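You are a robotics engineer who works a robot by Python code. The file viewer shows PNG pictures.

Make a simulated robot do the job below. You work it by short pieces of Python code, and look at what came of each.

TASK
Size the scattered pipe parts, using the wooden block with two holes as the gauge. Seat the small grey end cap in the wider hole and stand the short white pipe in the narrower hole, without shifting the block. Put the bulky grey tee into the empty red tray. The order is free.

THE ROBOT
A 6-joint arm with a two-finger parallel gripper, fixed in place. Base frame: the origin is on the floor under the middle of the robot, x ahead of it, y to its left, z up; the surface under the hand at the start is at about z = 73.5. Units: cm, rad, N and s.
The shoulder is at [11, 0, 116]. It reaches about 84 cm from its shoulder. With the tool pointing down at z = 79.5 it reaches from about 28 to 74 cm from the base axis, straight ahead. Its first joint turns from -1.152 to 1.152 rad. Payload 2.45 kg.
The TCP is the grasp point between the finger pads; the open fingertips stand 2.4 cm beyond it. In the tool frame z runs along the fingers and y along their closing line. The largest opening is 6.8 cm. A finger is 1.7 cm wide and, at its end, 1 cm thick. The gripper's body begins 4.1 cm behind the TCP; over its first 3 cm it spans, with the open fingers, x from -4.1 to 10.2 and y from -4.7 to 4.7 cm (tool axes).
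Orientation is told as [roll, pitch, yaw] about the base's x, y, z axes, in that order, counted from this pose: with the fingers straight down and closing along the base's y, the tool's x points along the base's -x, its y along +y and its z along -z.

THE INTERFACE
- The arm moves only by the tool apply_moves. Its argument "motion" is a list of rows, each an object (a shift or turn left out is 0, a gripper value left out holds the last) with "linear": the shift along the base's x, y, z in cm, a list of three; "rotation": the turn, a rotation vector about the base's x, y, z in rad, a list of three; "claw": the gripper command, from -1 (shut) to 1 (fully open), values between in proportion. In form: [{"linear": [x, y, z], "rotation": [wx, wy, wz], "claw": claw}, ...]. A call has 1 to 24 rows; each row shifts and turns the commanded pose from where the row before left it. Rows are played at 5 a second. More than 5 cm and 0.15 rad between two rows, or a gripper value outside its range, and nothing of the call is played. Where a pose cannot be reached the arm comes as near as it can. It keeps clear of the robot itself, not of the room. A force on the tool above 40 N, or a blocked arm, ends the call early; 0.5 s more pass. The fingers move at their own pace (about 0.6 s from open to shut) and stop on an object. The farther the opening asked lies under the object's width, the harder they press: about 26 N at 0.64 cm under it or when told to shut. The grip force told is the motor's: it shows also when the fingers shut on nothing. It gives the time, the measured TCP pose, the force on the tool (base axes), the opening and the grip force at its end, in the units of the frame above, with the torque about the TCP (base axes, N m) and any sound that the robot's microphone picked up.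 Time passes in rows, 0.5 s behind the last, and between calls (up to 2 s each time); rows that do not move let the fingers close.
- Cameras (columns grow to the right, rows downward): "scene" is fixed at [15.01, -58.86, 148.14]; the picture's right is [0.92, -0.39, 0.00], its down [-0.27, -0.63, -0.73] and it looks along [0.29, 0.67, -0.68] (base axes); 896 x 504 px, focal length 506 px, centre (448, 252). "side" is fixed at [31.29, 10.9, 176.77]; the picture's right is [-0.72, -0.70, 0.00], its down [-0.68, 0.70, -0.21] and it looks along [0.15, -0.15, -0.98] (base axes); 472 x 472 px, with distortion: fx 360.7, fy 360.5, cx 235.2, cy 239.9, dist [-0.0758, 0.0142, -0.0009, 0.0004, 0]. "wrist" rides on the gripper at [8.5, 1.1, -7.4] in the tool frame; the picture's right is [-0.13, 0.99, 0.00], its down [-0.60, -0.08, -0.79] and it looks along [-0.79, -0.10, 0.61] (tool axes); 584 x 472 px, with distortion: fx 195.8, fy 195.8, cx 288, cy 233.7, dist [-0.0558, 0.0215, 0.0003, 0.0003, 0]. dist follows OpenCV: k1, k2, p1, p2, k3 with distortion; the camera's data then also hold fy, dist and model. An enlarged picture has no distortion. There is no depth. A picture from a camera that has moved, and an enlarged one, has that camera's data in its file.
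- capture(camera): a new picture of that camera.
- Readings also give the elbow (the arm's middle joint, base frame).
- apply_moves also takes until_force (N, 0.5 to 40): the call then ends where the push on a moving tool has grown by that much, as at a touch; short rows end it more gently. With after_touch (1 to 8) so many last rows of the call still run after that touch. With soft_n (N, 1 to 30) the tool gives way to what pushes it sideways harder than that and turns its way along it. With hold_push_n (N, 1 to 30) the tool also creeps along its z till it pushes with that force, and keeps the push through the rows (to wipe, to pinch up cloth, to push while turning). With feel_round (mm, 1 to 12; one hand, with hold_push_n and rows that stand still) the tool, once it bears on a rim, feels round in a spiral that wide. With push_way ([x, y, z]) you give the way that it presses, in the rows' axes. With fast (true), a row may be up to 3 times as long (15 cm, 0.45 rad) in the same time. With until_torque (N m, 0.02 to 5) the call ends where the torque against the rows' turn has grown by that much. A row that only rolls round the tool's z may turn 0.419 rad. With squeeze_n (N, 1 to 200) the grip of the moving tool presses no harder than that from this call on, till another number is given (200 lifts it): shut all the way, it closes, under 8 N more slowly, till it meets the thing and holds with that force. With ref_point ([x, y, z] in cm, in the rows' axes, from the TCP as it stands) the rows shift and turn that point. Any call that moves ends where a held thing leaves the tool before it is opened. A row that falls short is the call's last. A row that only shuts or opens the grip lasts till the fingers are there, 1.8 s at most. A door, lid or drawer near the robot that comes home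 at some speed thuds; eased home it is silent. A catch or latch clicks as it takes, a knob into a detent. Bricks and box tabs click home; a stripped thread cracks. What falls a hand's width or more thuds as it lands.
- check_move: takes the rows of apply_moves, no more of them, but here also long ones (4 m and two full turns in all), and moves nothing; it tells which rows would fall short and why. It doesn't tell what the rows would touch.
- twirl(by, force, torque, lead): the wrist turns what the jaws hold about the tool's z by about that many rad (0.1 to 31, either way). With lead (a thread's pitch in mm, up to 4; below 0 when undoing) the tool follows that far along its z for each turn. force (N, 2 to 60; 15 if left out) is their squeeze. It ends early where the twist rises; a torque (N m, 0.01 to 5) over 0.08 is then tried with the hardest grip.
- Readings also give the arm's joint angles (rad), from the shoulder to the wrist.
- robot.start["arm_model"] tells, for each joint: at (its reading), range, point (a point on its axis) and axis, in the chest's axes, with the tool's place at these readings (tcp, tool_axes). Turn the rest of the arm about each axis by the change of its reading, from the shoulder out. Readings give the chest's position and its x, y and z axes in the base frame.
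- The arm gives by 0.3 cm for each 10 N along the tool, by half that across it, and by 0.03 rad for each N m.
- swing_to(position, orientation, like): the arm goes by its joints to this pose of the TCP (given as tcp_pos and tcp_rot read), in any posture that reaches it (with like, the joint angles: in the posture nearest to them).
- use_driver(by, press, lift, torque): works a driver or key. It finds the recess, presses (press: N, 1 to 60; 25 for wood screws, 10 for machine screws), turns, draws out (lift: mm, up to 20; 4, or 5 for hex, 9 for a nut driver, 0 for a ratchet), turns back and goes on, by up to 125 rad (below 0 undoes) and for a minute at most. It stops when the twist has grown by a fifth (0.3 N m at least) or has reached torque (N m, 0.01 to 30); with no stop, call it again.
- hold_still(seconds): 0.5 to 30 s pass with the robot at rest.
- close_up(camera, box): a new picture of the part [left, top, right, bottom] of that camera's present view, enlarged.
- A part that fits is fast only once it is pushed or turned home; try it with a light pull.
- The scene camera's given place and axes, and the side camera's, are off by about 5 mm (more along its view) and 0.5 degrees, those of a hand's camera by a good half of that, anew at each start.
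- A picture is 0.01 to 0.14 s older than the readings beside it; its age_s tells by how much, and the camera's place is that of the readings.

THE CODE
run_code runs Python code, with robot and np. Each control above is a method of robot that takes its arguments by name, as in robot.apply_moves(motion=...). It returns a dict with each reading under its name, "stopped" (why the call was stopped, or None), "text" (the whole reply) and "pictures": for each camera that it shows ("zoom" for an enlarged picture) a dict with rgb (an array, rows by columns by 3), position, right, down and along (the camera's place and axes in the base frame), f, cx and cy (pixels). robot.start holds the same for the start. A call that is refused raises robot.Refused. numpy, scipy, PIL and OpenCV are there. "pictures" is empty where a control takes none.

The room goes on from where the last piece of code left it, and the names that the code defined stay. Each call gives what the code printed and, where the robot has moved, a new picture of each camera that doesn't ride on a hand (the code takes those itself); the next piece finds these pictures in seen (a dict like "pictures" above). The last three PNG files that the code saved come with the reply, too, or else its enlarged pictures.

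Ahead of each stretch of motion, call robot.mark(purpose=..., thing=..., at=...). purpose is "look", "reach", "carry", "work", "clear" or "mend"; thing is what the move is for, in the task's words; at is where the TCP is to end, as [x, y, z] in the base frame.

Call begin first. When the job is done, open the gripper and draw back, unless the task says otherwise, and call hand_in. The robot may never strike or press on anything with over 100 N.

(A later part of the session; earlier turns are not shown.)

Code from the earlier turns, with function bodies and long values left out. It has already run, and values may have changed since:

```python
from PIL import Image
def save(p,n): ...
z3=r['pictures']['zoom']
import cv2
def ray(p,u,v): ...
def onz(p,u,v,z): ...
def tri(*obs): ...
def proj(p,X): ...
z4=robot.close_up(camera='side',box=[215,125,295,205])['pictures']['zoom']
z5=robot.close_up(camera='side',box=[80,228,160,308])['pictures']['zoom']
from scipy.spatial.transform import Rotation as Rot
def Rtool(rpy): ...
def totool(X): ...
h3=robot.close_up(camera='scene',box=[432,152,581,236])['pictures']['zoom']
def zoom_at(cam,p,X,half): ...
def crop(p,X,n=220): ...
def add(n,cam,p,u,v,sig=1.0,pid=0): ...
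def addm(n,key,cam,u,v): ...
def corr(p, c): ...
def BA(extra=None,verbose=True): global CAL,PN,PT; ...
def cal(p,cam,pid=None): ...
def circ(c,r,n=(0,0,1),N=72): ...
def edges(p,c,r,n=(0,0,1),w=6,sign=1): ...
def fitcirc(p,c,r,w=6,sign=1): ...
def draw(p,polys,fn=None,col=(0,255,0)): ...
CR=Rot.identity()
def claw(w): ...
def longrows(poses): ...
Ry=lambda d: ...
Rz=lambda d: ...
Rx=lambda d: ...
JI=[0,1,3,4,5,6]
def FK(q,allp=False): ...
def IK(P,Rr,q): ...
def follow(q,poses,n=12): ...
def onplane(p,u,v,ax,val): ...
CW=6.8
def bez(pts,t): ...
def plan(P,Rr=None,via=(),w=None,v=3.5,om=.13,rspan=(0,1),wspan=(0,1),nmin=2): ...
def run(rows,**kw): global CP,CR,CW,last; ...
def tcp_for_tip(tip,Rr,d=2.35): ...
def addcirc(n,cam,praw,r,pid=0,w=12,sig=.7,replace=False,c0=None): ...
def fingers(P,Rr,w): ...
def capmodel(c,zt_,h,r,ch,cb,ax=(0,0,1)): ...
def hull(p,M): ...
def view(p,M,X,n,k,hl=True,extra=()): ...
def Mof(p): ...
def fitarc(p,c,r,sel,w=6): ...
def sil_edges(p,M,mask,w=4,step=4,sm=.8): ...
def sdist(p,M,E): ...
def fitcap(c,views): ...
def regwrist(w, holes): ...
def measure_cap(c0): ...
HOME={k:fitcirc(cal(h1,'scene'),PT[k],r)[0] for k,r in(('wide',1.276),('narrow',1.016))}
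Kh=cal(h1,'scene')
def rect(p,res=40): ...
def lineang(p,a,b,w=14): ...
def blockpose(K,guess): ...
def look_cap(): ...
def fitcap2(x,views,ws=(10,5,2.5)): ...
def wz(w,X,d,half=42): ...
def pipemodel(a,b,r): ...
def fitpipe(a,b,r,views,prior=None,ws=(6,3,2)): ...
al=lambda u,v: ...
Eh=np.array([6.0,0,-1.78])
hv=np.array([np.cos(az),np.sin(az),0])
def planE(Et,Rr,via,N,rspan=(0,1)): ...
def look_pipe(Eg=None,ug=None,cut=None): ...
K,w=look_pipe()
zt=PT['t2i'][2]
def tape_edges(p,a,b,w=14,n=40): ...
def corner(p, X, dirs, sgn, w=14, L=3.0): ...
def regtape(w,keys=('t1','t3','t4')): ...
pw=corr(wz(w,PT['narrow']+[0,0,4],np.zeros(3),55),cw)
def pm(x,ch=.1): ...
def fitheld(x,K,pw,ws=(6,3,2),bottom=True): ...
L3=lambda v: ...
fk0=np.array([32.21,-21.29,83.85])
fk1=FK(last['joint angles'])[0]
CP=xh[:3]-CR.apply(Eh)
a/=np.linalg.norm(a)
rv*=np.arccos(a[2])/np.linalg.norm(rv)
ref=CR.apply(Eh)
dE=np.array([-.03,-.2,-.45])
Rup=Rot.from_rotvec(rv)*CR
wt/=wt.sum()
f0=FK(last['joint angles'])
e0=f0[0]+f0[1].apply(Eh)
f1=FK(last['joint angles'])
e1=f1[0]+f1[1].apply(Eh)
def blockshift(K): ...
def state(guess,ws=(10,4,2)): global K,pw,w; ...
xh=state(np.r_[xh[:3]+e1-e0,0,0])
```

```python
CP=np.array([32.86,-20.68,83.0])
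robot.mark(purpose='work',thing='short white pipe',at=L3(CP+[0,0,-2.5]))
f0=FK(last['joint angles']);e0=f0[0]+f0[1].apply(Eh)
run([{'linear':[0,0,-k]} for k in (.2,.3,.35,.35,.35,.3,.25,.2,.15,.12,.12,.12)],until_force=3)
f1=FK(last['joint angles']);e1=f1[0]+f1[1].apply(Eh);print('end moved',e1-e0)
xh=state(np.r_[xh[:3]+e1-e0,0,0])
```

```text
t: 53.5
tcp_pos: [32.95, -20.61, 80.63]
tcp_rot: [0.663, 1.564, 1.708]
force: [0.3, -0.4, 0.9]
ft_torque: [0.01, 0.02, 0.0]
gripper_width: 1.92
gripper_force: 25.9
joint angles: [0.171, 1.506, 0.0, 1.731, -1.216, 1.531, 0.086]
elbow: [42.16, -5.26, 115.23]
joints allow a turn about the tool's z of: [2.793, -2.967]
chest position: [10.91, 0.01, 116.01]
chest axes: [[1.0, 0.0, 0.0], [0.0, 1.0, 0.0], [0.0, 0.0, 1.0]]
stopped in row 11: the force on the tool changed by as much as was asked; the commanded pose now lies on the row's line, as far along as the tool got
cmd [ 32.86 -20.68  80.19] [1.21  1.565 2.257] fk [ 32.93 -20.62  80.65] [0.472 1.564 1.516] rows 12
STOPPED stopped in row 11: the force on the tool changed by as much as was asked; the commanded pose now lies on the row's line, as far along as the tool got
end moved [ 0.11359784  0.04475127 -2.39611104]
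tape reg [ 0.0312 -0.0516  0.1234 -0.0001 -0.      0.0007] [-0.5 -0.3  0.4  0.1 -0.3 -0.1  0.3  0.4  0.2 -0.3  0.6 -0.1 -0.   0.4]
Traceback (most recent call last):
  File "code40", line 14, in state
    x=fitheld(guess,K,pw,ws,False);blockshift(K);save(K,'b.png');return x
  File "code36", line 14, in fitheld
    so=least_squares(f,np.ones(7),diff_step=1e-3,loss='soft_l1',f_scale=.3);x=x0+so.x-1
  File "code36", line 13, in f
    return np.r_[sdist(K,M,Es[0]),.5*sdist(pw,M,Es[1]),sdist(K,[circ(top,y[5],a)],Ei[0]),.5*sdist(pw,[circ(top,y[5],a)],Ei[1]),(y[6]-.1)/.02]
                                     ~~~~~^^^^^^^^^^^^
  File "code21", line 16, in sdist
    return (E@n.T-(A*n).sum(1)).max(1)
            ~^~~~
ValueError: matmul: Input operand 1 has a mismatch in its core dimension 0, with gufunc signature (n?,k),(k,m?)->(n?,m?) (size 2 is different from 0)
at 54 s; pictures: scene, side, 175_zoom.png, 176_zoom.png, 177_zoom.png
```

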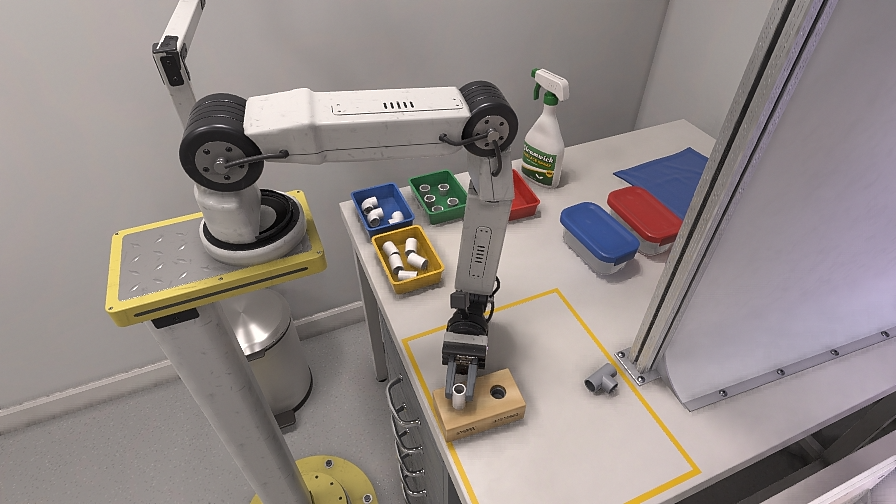

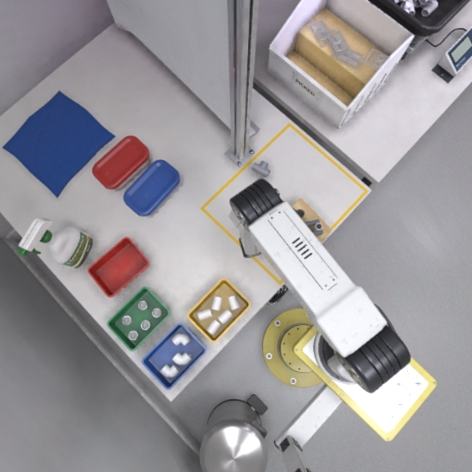

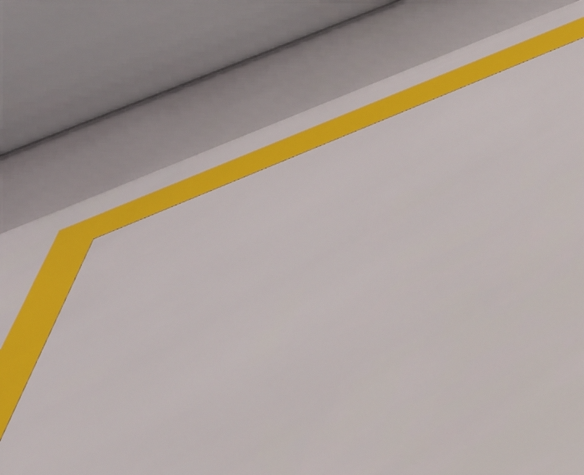

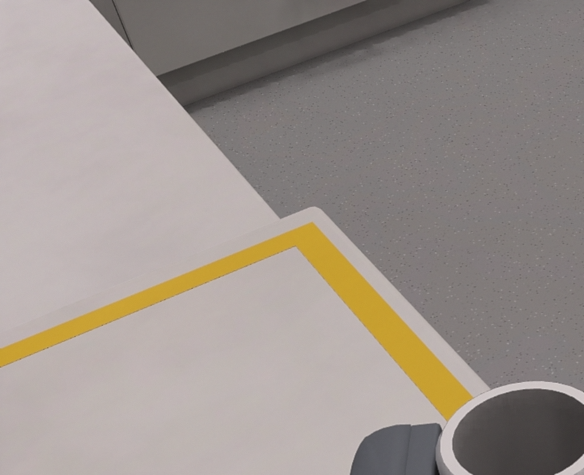

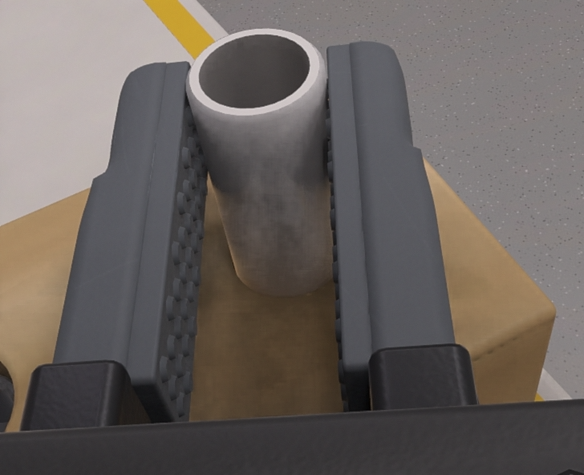

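```python
blockshift(K)
top=xh[:3]+e1-e0+[0,0,7]
print('top',top.round(2),fitcirc(K,top,.79,w=6),fitcirc(pw,top,.79,w=10))
print('hole floor depth',[(d_,fitarc(Kh,HOME['narrow']-[0,0,d_],1.016,lambda E:E[:,1]<E[:,1].min()+6,w=3)[0].round(2)) for d_ in (2.8,2.9,3.0)],HOME['narrow'])
Z3=cal(z3,'scene');Z4=cal(z4,'side');H3=cal(h3,'scene');Z5=cal(z5,'side')
ta=tri((Z3,252,313),(Z4,314,290));print('tee run near',ta)
zc_=zt+1.33
tb=(onz(Z4,226,243,zc_)+onz(Z3,376,217,zc_))/2;tbr=(onz(Z3,384,326,zc_)+onz(Z4,294,222,zc_))/2;ta=ta[0];tc=(ta+tb)/2
print(tb,tbr,tc,np.degrees(np.arctan2(*(tb-ta)[1::-1])),np.degrees(np.arctan2(*(tbr-tc)[1::-1])),np.linalg.norm(tb-ta),np.linalg.norm(tbr-tc))
TM=[circ(ta,1.3,tb-ta),circ(tb,1.3,tb-ta),circ(tbr,1.25,tbr-tc),circ(tbr,1.0,tbr-tc)]
pt=corr(wz(w,tc,np.zeros(3),50),np.array([0.03,-.05,.12,0,0,.0007]))
Image.fromarray(np.hstack([view(Z3,TM,tc,140,1.75,hl=False),view(Z4,TM,tc,70,3.5,hl=False),view(pt,TM,tc,245,1,hl=False)])).save('a.png');save(K,'b.png')
TR=np.array([onz(Z5,*b,77.3) for b in [(175,401),(52,250),(277,58),(409,213)]]);print(TR.round(1),TR.mean(0).round(2))
TR2=np.array([onz(H3,*b,77.3) for b in [(260,148),(496,104),(645,303),(396,362)]]);print(TR2.round(1),TR2.mean(0).round(2))
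```

```text
block [((29.05, -18.7), array([0.15 , 0.125]), 0.64), ((41.55, -26.2), array([ 0.  , -0.15]), 0.9), ((31.2, -27.0), array([0.15, 0.25]), 0.05)] wide [ 0.071 -0.082  0.   ]
top [ 32.15 -22.11  81.57] (array([ 32.1  , -22.146,  81.573]), np.float64(0.79), 0.002) (array([ 32.069, -22.171,  81.573]), np.float64(0.785), 0.002)
hole floor depth [(2.8, array([ 31.99, -22.28,  74.66])), (2.9, array([ 32.01, -22.23,  74.56])), (3.0, array([ 32.04, -22.18,  74.46]))] [ 32.007 -22.245  77.463]
tee run near (array([ 53.94, -26.14,  74.71]), [0.01, 0.01])
[ 59.15768444 -24.83385239  74.69738655] [ 57.26995657 -28.09436812  74.69738655] [ 56.54884222 -25.4869262   74.70369327] 14.054085638769928 -74.54068052680313 5.378699808856041 2.7053279055627275
[[60.2 31.8 77.3]
 [69.9 31.2 77.3]
 [69.2 17.1 77.3]
 [58.8 17.8 77.3]] [64.54 24.5  77.3 ]
[[60.1 31.9 77.3]
 [70.3 31.  77.3]
 [69.2 17.  77.3]
 [58.9 17.5 77.3]] [64.63 24.36 77.3 ]
at 54 s; pictures: a.png, b.png
```

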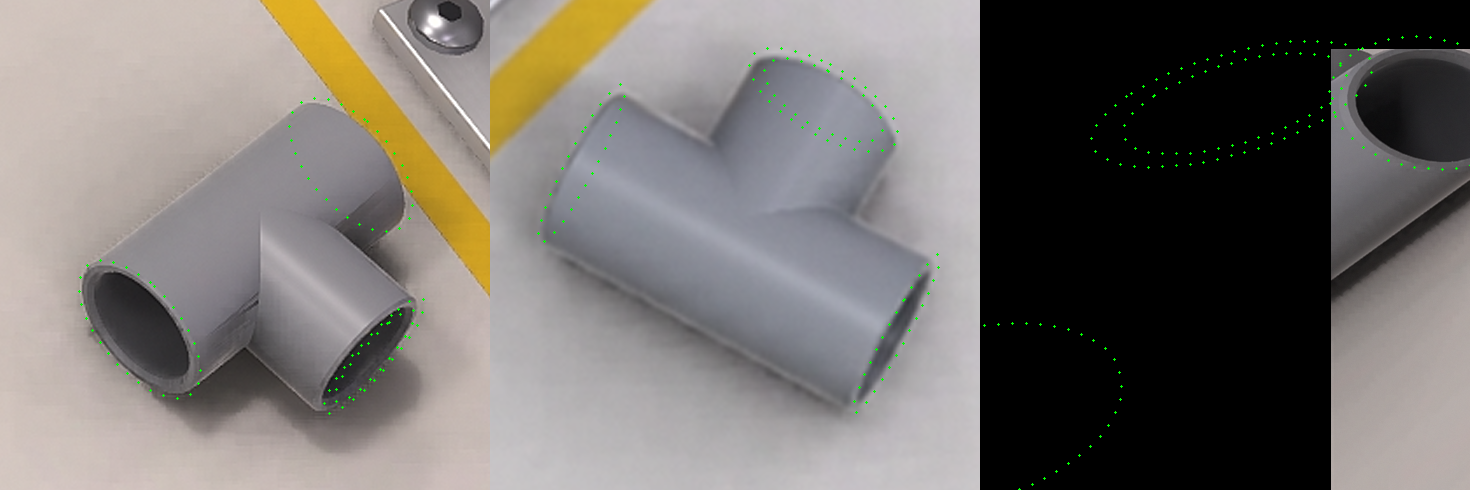

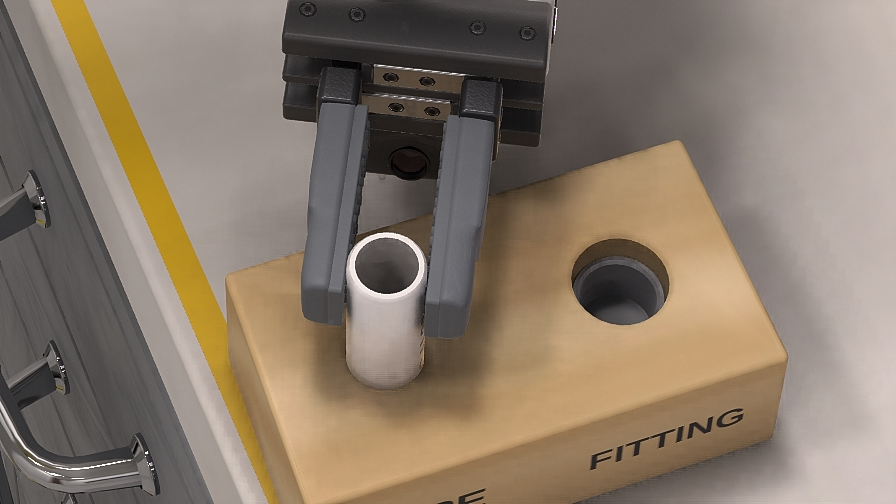

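```python
CP=np.array([32.92,-20.62,80.6])
Rt=Rz(14.5)*Ry(-12);tg=np.array([56.73,-26.18,0]);toff=np.array([.08,.1,0])
# the fingers' middle line passes through the tee's axis height; the tip ends 0.45 above the table
tip=tg+toff+[0,0,zt+1.25]+Rt.apply([0,0,-.82]);Pt=tcp_for_tip(tip,Rt);Ph=Pt+[0,0,3.6]
CWs=CW;CW=4.4
rows=plan(Ph,Rt,via=[CP+3*hv+[0,0,5],CP+5*hv+[0,0,9],[50,-25,90],Ph+[0,0,6]],w=5.4,v=3.2,om=.135,rspan=(.08,.9),wspan=(0,.4))
p_,r_=CP.copy(),CR;q=np.array(last['joint angles'])[JI]
for r in rows:
    p_=p_+r['linear'];r_=Rot.from_rotvec(r['rotation'])*r_;q,_=IK(p_,r_,q)
    print(p_.round(1),'tip',(p_+r_.apply([0,0,-2.4])).round(1),'cam',(p_+r_.apply([-9.5,1,6.5])).round(1),'wrist',(p_+r_.apply([0,0,17.7])).round(1),q.round(2))
print(len(rows),robot.check_move(motion=rows)['text']);CW=CWs
```

```text
[ 33.  -20.5  80.8] tip [ 31.8 -22.6  80.7] cam [ 35.4 -14.5  90.3] wrist [41.8 -5.2 80.8] [ 0.17  1.51  1.73 -1.22  1.53  0.08]
[ 33.1 -20.3  81.2] tip [ 31.9 -22.4  81.2] cam [ 35.5 -14.2  90.7] wrist [42.  -5.  81.3] [ 0.16  1.49  1.74 -1.21  1.54  0.08]
[ 33.4 -19.9  82. ] tip [ 32.2 -22.   82. ] cam [ 35.8 -13.8  91.5] wrist [42.2 -4.6 82. ] [ 0.15  1.47  1.76 -1.19  1.54  0.08]
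[ 33.8 -19.5  83.1] tip [ 32.6 -21.5  83. ] cam [ 36.1 -13.5  92.7] wrist [42.7 -4.2 83.4] [ 0.13  1.42  1.79 -1.17  1.52  0.07]
[ 34.6 -19.   84.4] tip [ 33.3 -21.   84.1] cam [ 36.2 -13.8  94.6] wrist [43.9 -4.2 86.5] [ 0.13  1.33  1.85 -1.14  1.44  0.07]
[ 35.8 -18.9  85.7] tip [ 34.5 -20.8  85.1] cam [ 36.7 -14.5  96.3] wrist [45.5 -4.6 89.9] [ 0.13  1.23  1.88 -1.1   1.35  0.05]
[ 37.4 -19.1  86.6] tip [ 36.1 -21.   85.8] cam [ 37.3 -15.5  97.6] wrist [47.  -5.6 92.8] [ 0.15  1.14  1.89 -1.07  1.27  0.02]
[ 39.  -19.6  87.3] tip [ 37.7 -21.3  86.2] cam [ 38.  -16.8  98.4] wrist [48.5 -7.  95.3] [ 0.18  1.07  1.89 -1.04  1.18 -0.01]
[ 40.7 -20.1  87.7] tip [ 39.5 -21.7  86.3] cam [ 38.6 -18.1  98.8] wrist [49.8 -8.6 97.5] [ 0.22  1.02  1.87 -1.    1.1  -0.05]
[ 42.4 -20.8  87.9] tip [ 41.3 -22.2  86.3] cam [ 39.3 -19.5  98.9] wrist [ 50.8 -10.3  99.4] [ 0.25  0.98  1.85 -0.95  1.02 -0.1 ]
[ 44.1 -21.4  87.9] tip [ 43.1 -22.7  86.1] cam [ 40.  -20.8  98.7] wrist [ 51.7 -12.2 101. ] [ 0.29  0.96  1.82 -0.88  0.93 -0.15]
[ 45.8 -22.1  87.8] tip [ 44.9 -23.2  85.8] cam [ 40.6 -22.1  98.1] wrist [ 52.4 -14.2 102.2] [ 0.33  0.94  1.78 -0.81  0.85 -0.2 ]
[ 47.4 -22.8  87.6] tip [ 46.7 -23.7  85.5] cam [ 41.3 -23.3  97.3] wrist [ 52.8 -16.2 103.1] [ 0.37  0.93  1.75 -0.72  0.77 -0.27]
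[ 49.1 -23.5  87.2] tip [ 48.5 -24.2  85. ] cam [ 42.  -24.4  96.2] wrist [ 53.1 -18.3 103.6] [ 0.41  0.94  1.71 -0.6   0.69 -0.36]
[ 50.7 -24.1  86.7] tip [ 50.3 -24.6  84.3] cam [ 42.7 -25.4  94.9] wrist [ 53.3 -20.3 103.8] [ 0.45  0.95  1.67 -0.46  0.61 -0.47]
[ 52.2 -24.7  85.9] tip [ 52.1 -25.1  83.6] cam [ 43.4 -26.3  93.2] wrist [ 53.2 -22.3 103.4] [ 0.48  0.97  1.63 -0.29  0.54 -0.6 ]
[ 53.7 -25.3  85. ] tip [ 53.8 -25.4  82.6] cam [ 44.1 -27.   91.3] wrist [ 53.  -24.1 102.7] [ 0.52  1.01  1.59 -0.08  0.48 -0.78]
[ 55.  -25.7  83.8] tip [ 55.3 -25.7  81.4] cam [ 44.8 -27.5  89. ] wrist [ 52.6 -25.8 101.3] [ 0.56  1.05  1.55  0.18  0.44 -1.  ]
[ 55.9 -26.   82.5] tip [ 56.3 -25.9  80.1] cam [ 45.3 -27.7  86.9] wrist [ 52.3 -26.9  99.8] [ 0.58  1.1   1.51  0.39  0.42 -1.18]
[ 56.3 -26.1  81.3] tip [ 56.8 -26.   79. ] cam [ 45.7 -27.8  85.7] wrist [ 52.7 -27.   98.6] [ 0.57  1.14  1.47  0.39  0.42 -1.17]
[ 56.5 -26.2  80.4] tip [ 56.9 -26.   78.1] cam [ 45.9 -27.8  84.8] wrist [ 52.9 -27.1  97.7] [ 0.57  1.16  1.45  0.39  0.41 -1.18]
[ 56.5 -26.2  79.9] tip [ 57.  -26.   77.5] cam [ 45.9 -27.9  84.3] wrist [ 52.9 -27.1  97.2] [ 0.57  1.18  1.44  0.39  0.41 -1.18]
[ 56.5 -26.2  79.7] tip [ 57.  -26.   77.4] cam [ 45.9 -27.9  84.1] wrist [ 52.9 -27.1  97. ] [ 0.57  1.18  1.44  0.4   0.41 -1.18]
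23 every row is in reach
at 54 s; pictures: scene, side
```

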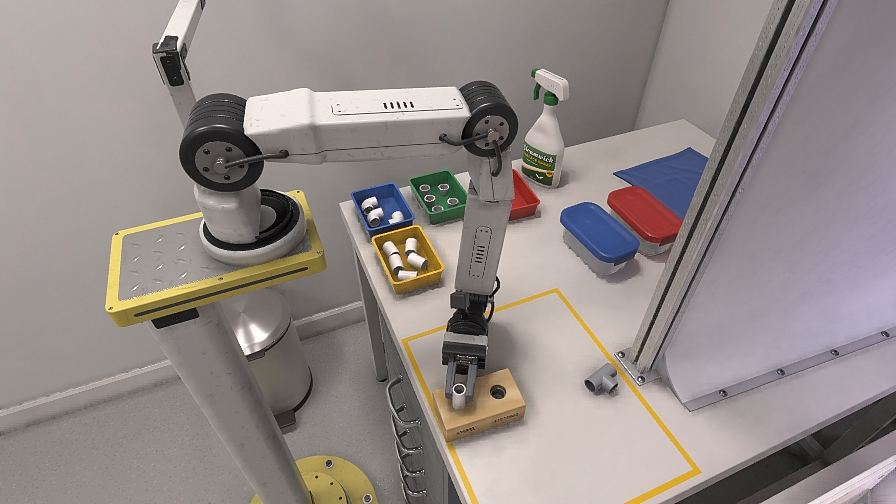

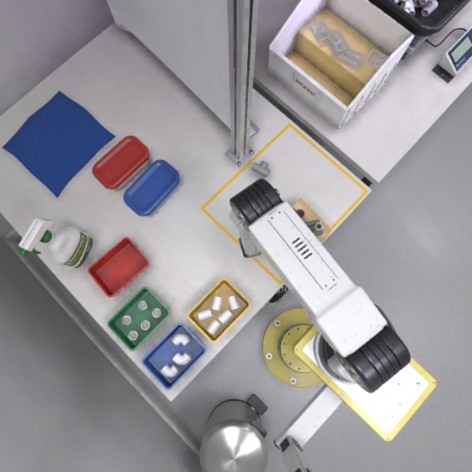

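```python
robot.mark(purpose='clear',thing='short white pipe',at=L3(CP))
run([{'claw':claw(4.4)}])
robot.mark(purpose='reach',thing='bulky grey tee',at=L3(Pt))
run(rows)
w=robot.capture(camera='wrist')['pictures']['wrist']
pt=wz(w,tg+[0,0,75.8],np.array([-.1,-.08,0]),65)
K=cal(robot.close_up(camera='scene',box=[530,320,690,410])['pictures']['zoom'],'scene')
Pm=(FK(last['joint angles'])[0]+last['tcp_pos'])/2-toff;F=fingers(Pm,Rt,5.4)
draw(pt,F+TM,'a.png');draw(K,F+TM,'b.png')
K2=cal(robot.close_up(camera='scene',box=[403,352,552,436])['pictures']['zoom'],'scene');blockshift(K2);save(K2,'c.png')
```

```text
t: 54.1
tcp_pos: [32.95, -20.61, 80.63]
tcp_rot: [0.66, 1.565, 1.703]
force: [0.2, 0.4, -0.1]
mean force: [0.1, -0.14, 0.57]
ft_torque: [0.0, 0.02, -0.03]
gripper_width: 4.39
gripper_force: 0.1
joint angles: [0.171, 1.506, 0.0, 1.731, -1.216, 1.531, 0.086]
elbow: [42.16, -5.26, 115.23]
joints allow a turn about the tool's z of: [2.793, -2.967]
chest position: [10.91, 0.01, 116.01]
chest axes: [[1.0, 0.0, 0.0], [0.0, 1.0, 0.0], [0.0, 0.0, 1.0]]
cmd [ 32.92 -20.62  80.6 ] [1.21  1.565 2.257] fk [ 32.93 -20.62  80.65] [0.472 1.564 1.516] rows 1
t: 59.1
tcp_pos: [56.52, -26.33, 79.84]
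tcp_rot: [0.003, -0.211, 0.255]
force: [0.0, -0.4, 0.3]
ft_torque: [0.03, -0.02, 0.0]
gripper_width: 5.49
gripper_force: 0.1
joint angles: [0.576, 1.18, 0.0, 1.438, 0.403, 0.412, -1.192]
elbow: [36.61, -16.42, 125.46]
joints allow a turn about the tool's z of: [4.189, -1.745]
chest position: [10.91, 0.01, 116.01]
chest axes: [[1.0, 0.0, 0.0], [0.0, 1.0, 0.0], [0.0, 0.0, 1.0]]
cmd [ 56.5  -26.16  79.71] [-0.    -0.209  0.253] fk [ 56.44 -26.25  79.83] [ 0.003 -0.211  0.254] rows 23
block [((29.05, -18.7), array([0.15, 0.1 ]), 0.85), ((41.55, -26.2), array([ 0.   , -0.125]), 0.96), ((31.2, -27.0), array([0.  , 0.05]), 0.86)] wide [ 0.071 -0.083  0.   ]
at 59 s; pictures: scene, side, a.png, b.png, c.png
```

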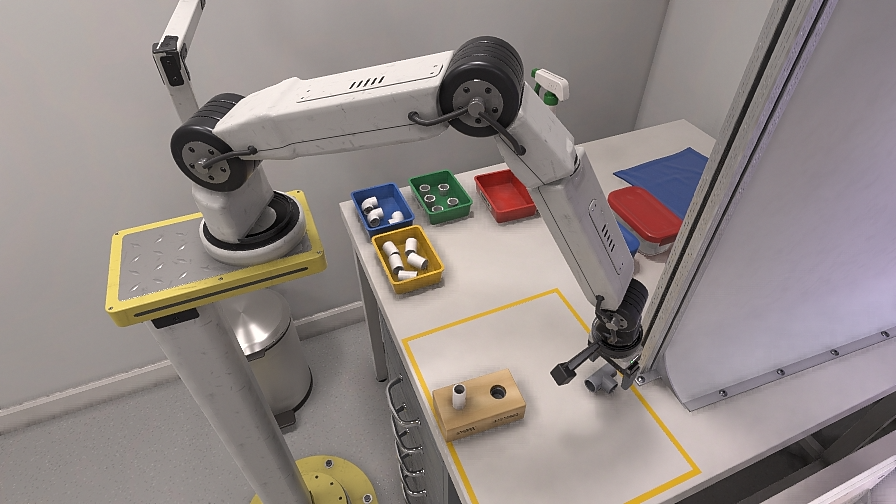

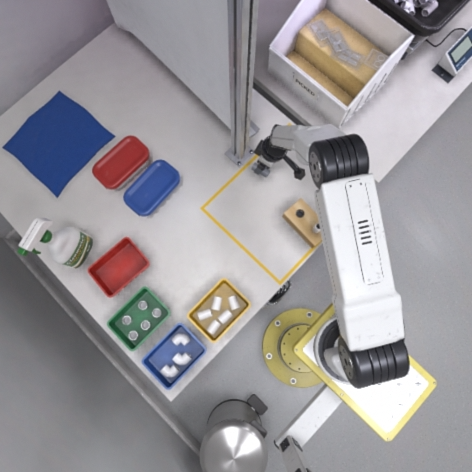

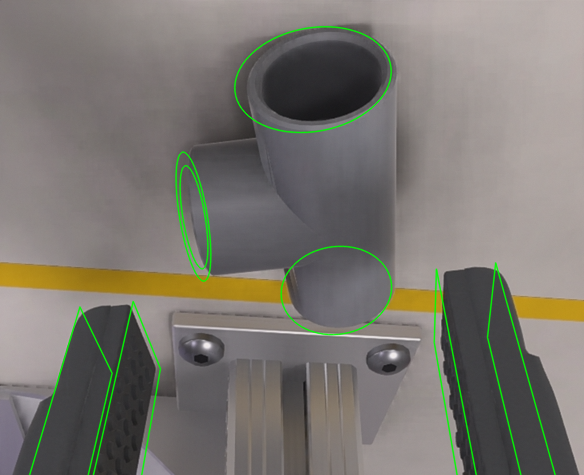

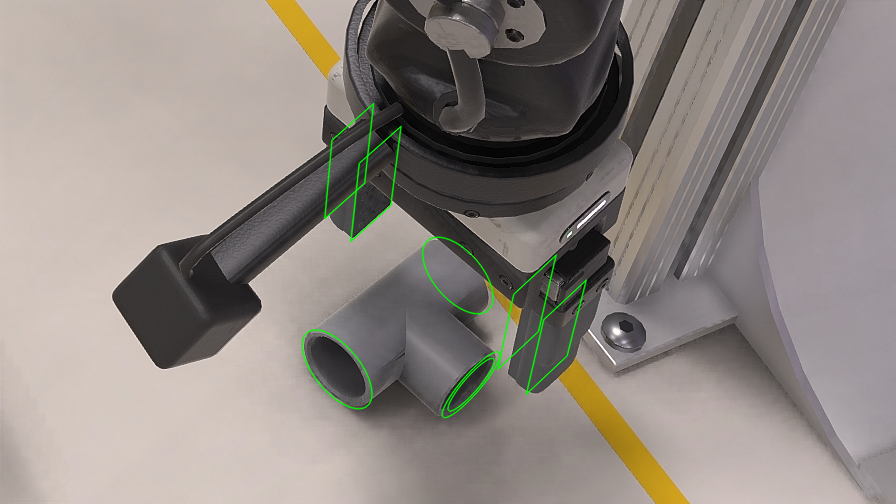

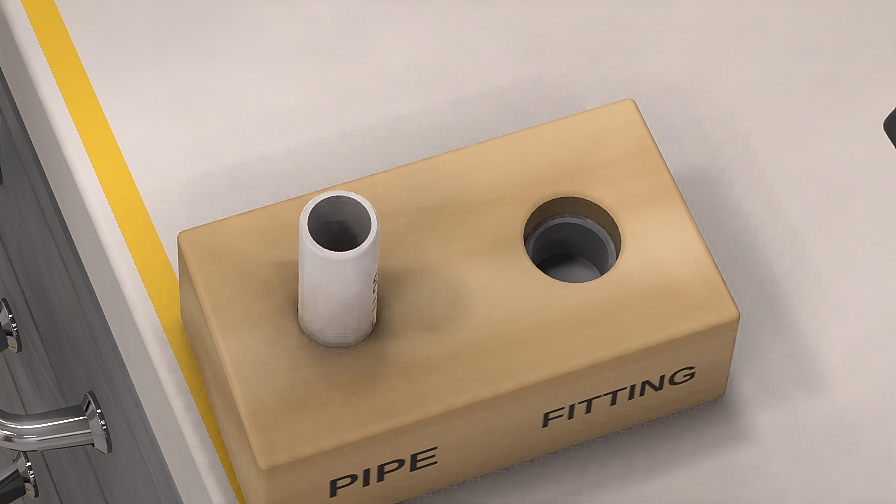

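```python
P=CP+[-.03,.25,-3.7]
robot.mark(purpose='reach',thing='bulky grey tee',at=L3(P))
run(plan(P,v=1.2)+[{'linear':[0,0,0]},{'claw':-1},{'claw':-1}])
w=robot.capture(camera='wrist')['pictures']['wrist']
pt=wz(w,tg+[0,0,74.8],np.array([-.1,.03,0]),65)
K=cal(robot.close_up(camera='scene',box=[530,320,690,410])['pictures']['zoom'],'scene')
draw(pt,TM,'a.png');draw(K,TM,'b.png');
```

```text
t: 61.0
tcp_pos: [56.27, -26.01, 76.08]
tcp_rot: [0.001, -0.211, 0.255]
force: [0.2, 0.4, 0.3]
mean force: [0.16, -0.12, -0.1]
ft_torque: [-0.02, -0.01, 0.0]
gripper_width: 3.83
gripper_force: 26.2
joint angles: [0.574, 1.279, 0.0, 1.379, 0.44, 0.375, -1.232]
elbow: [37.1, -16.74, 122.6]
joints allow a turn about the tool's z of: [4.189, -1.745]
chest position: [10.91, 0.01, 116.01]
chest axes: [[1.0, 0.0, 0.0], [0.0, 1.0, 0.0], [0.0, 0.0, 1.0]]
cmd [ 56.47 -25.91  76.01] [-0.    -0.209  0.253] fk [ 56.18 -25.97  76.02] [ 0.002 -0.211  0.256] rows 7
at 61 s; pictures: scene, side, a.png, b.png
```

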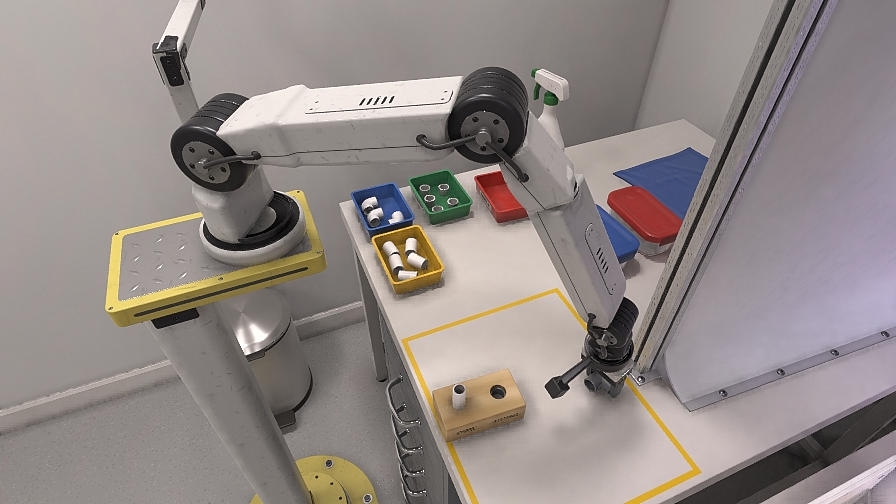

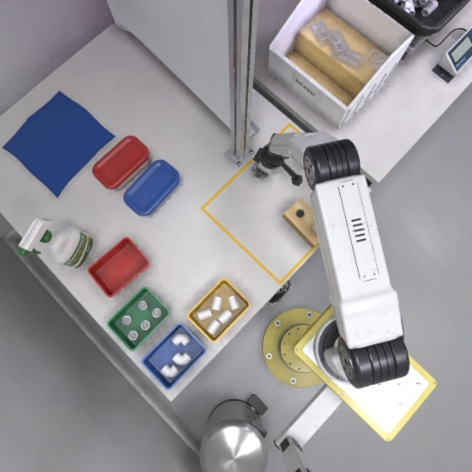

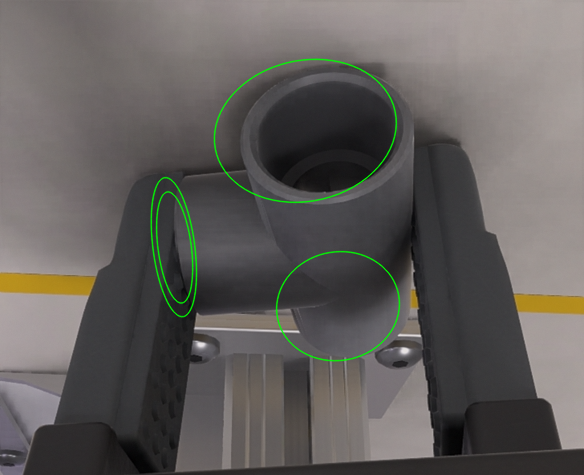

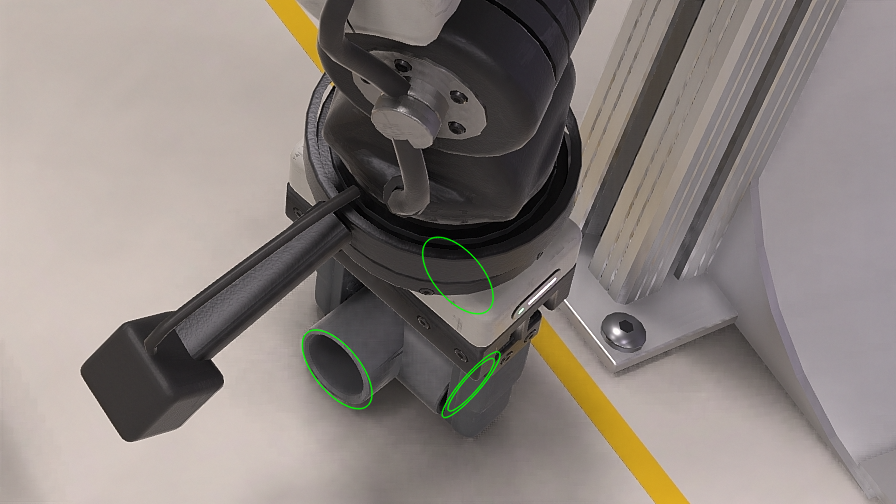

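```python
CP=np.array([56.35,-25.95,76.03])
Rt2=Ry(-12);Pd=np.array([64.15,24.45,77.6])
rows=plan(Pd,Rt2,via=[[55.5,-25.8,89],[53,-12,86],[64.1,24,87],[64.15,24.45,88],[64.15,24.45,86]],v=4.2)
X=CP+np.cumsum([r['linear'] for r in rows],0);print(X.round(1))
chk=robot.check_move(motion=rows)['text'];print(chk)
low=X[(X[:,1]>10)&(X[:,2]<81.5)];ok=np.abs(low[:,:2]-Pd[:2]).max()<.5 and 'every row' in chk and len(rows)<=24
print(ok)
if ok:
    robot.mark(purpose='carry',thing='bulky grey tee',at=[64.15,24.45,76.3])
    r=run(rows)
    if not r['stopped'] and r['gripper_width']>3.6:
        run([{'linear':[0,0,-k]} for k in (.3,.35,.3,.2,.15,.12,.12,.12)],until_force=2.5)
    w=robot.capture(camera='wrist')['pictures']['wrist'];save(wz(w,[64.5,24.4,74.8],np.zeros(3),100),'a.png')
    save(robot.close_up(camera='scene',box=[432,152,581,236])['pictures']['zoom'],'b.png')
```

```text
[[ 56.3 -25.9  76.5]
 [ 56.2 -25.8  77.8]
 [ 56.  -25.1  80. ]
 [ 55.8 -23.   82.4]
 [ 55.8 -19.4  84.1]
 [ 56.1 -15.5  85.1]
 [ 56.6 -11.5  85.7]
 [ 57.1  -7.6  86.1]
 [ 57.8  -3.6  86.4]
 [ 58.5   0.4  86.6]
 [ 59.3   4.3  86.7]
 [ 60.1   8.3  86.8]
 [ 61.   12.2  86.8]
 [ 62.   16.1  86.6]
 [ 62.9  20.   86.3]
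 [ 63.9  23.5  84.7]
 [ 64.1  24.4  81.7]
 [ 64.1  24.4  79.4]
 [ 64.1  24.4  78.1]
 [ 64.2  24.5  77.6]]
every row is in reach
True
t: 65.5
tcp_pos: [64.35, 24.61, 77.63]
tcp_rot: [0.001, -0.211, 0.001]
force: [-0.5, -0.9, 0.1]
ft_torque: [-0.01, -0.01, 0.03]
gripper_width: 3.83
gripper_force: 25.8
joint angles: [-0.459, 1.361, 0.0, 1.101, -0.197, 0.499, 0.623]
elbow: [39.27, 14.11, 119.93]
joints allow a turn about the tool's z of: [2.269, -3.665]
chest position: [10.91, 0.01, 116.01]
chest axes: [[1.0, 0.0, 0.0], [0.0, 1.0, 0.0], [0.0, 0.0, 1.0]]
cmd [64.15 24.45 77.6 ] [ 0.    -0.209 -0.   ] fk [64.26 24.53 77.6 ] [-0.001 -0.211  0.001] rows 20
t: 67.8
tcp_pos: [64.27, 24.42, 76.41]
tcp_rot: [0.001, -0.211, -0.001]
force: [0.1, 0.5, -0.2]
ft_torque: [0.02, -0.02, 0.02]
gripper_width: 3.83
gripper_force: 26.1
joint angles: [-0.457, 1.395, 0.0, 1.073, -0.199, 0.492, 0.623]
elbow: [39.74, 14.19, 118.63]
joints allow a turn about the tool's z of: [2.269, -3.665]
chest position: [10.91, 0.01, 116.01]
chest axes: [[1.0, 0.0, 0.0], [0.0, 1.0, 0.0], [0.0, 0.0, 1.0]]
stopped in row 8: the force on the tool changed by as much as was asked; the commanded pose now lies on the row's line, as far along as the tool got
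cmd [64.15 24.45 75.94] [ 0.    -0.209 -0.   ] fk [64.28 24.41 76.39] [-0.001 -0.211  0.001] rows 8
STOPPED stopped in row 8: the force on the tool changed by as much as was asked; the commanded pose now lies on the row's line, as far along as the tool got
at 68 s; pictures: scene, side, a.png, b.png
```

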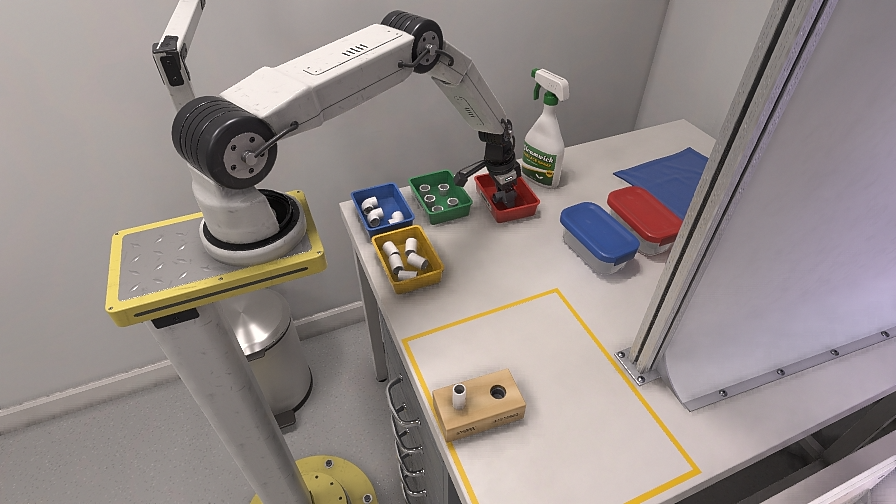

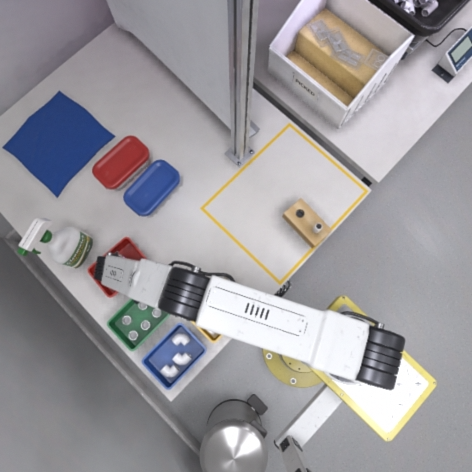

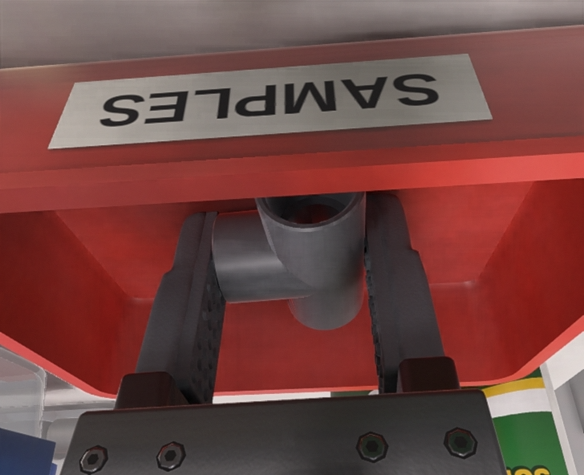

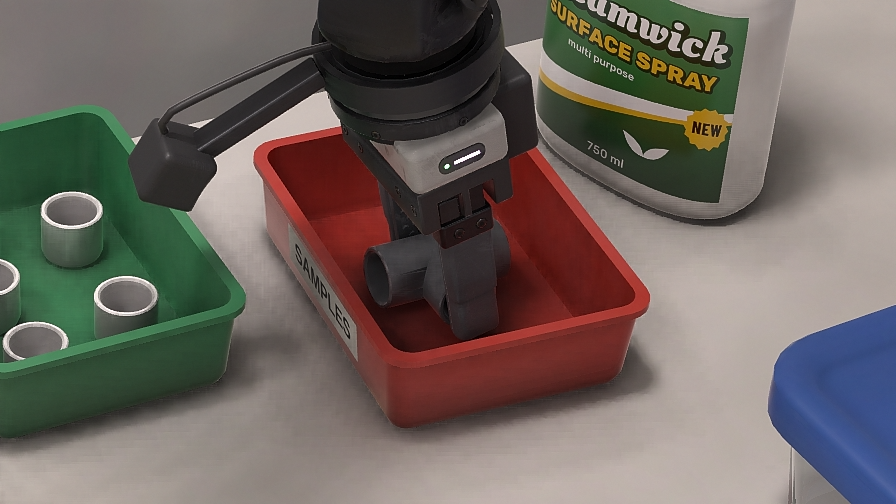

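```python
Pe=np.array([56,20,94.])
robot.mark(purpose='clear',thing='bulky grey tee',at=L3(Pe))
CW=5.6
run([{'claw':claw(5.6)}]+plan(Pe,via=[CP+[0,0,7],CP+[-1,0,12]],w=6.8,v=3.2,wspan=(.3,.7)))
K2=cal(robot.close_up(camera='scene',box=[403,352,552,436])['pictures']['zoom'],'scene');blockshift(K2);save(K2,'a.png')
S2=cal(robot.close_up(camera='side',box=[265,182,345,262])['pictures']['zoom'],'side');save(S2,'b.png')
c1=fitcirc(K2,top,.79,w=6)[0];c2=fitcirc(S2,top,.79,w=4)[0]
print('pipe top',tri((K2,*proj(K2,c1)[0]),(S2,*proj(S2,c2)[0])),'hole at start',HOME['narrow'])
save(robot.close_up(camera='scene',box=[432,152,581,236])['pictures']['zoom'],'c.png')
```

```text
t: 70.5
tcp_pos: [55.94, 19.89, 93.91]
tcp_rot: [0.001, -0.215, 0.002]
force: [-0.7, -0.1, 0.5]
ft_torque: [0.0, 0.04, 0.02]
gripper_width: 6.82
gripper_force: 0.0
joint angles: [-0.452, 0.74, 0.0, 1.785, -0.222, 0.429, 0.644]
elbow: [31.92, 10.15, 137.46]
joints allow a turn about the tool's z of: [2.269, -3.665]
chest position: [10.91, 0.01, 116.01]
chest axes: [[1.0, 0.0, 0.0], [0.0, 1.0, 0.0], [0.0, 0.0, 1.0]]
cmd [56. 20. 94.] [ 0.    -0.209 -0.   ] fk [55.8  20.   93.85] [ 0.002 -0.217  0.001] rows 10
block [((29.05, -18.7), array([0.15 , 0.125]), 0.88), ((41.55, -26.2), array([ 0.   , -0.125]), 0.96), ((31.2, -27.0), array([0.  , 0.05]), 0.86)] wide [ 0.071 -0.083  0.   ]
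pipe top (array([ 32.1 , -22.18,  81.63]), [0.0, 0.0]) hole at start [ 32.007 -22.245  77.463]
at 70 s; pictures: scene, side, a.png, b.png, c.png
```

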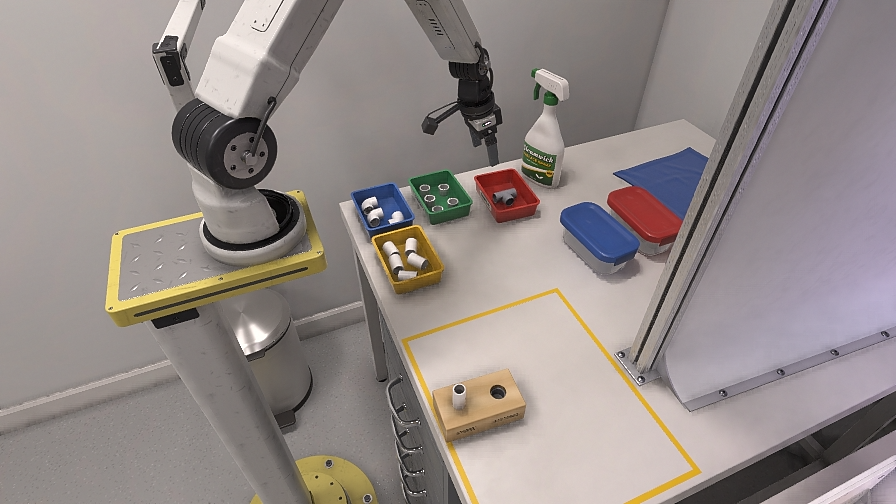

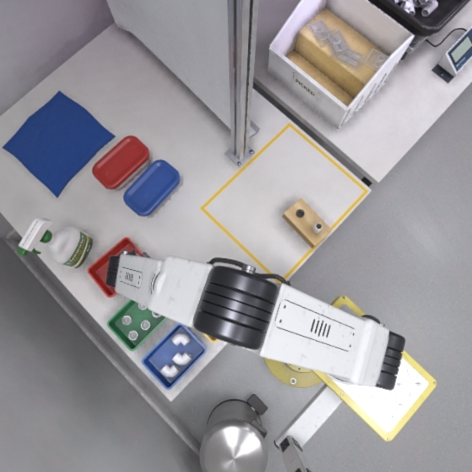

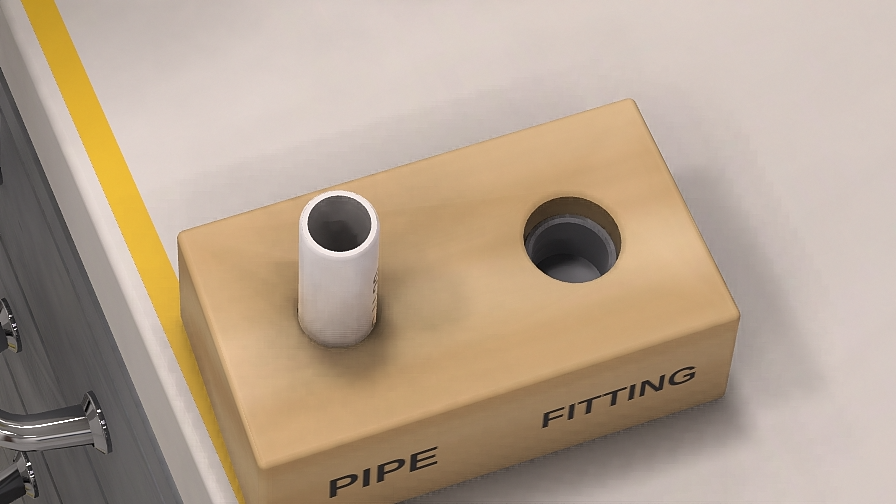

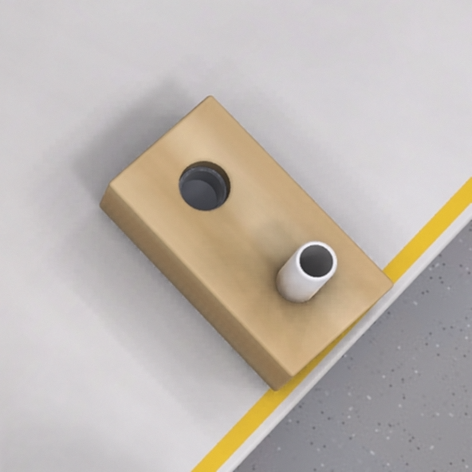

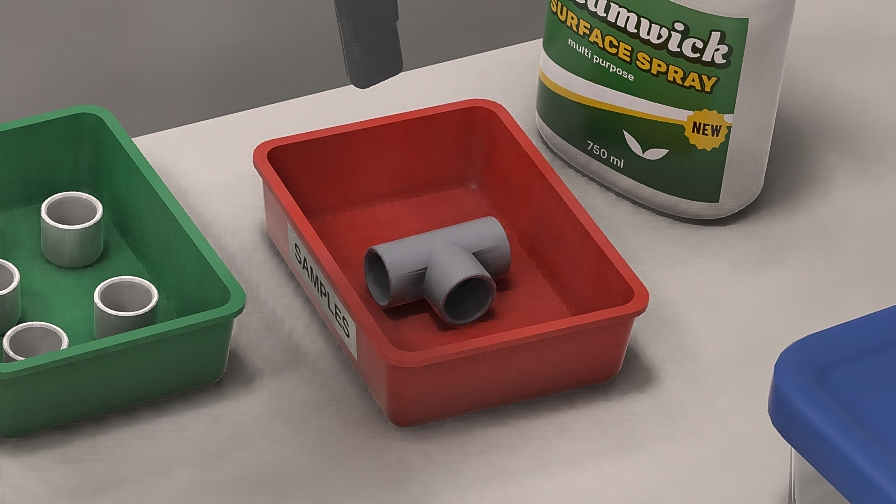

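Request:
hand_in()

```text
Handed in.
```

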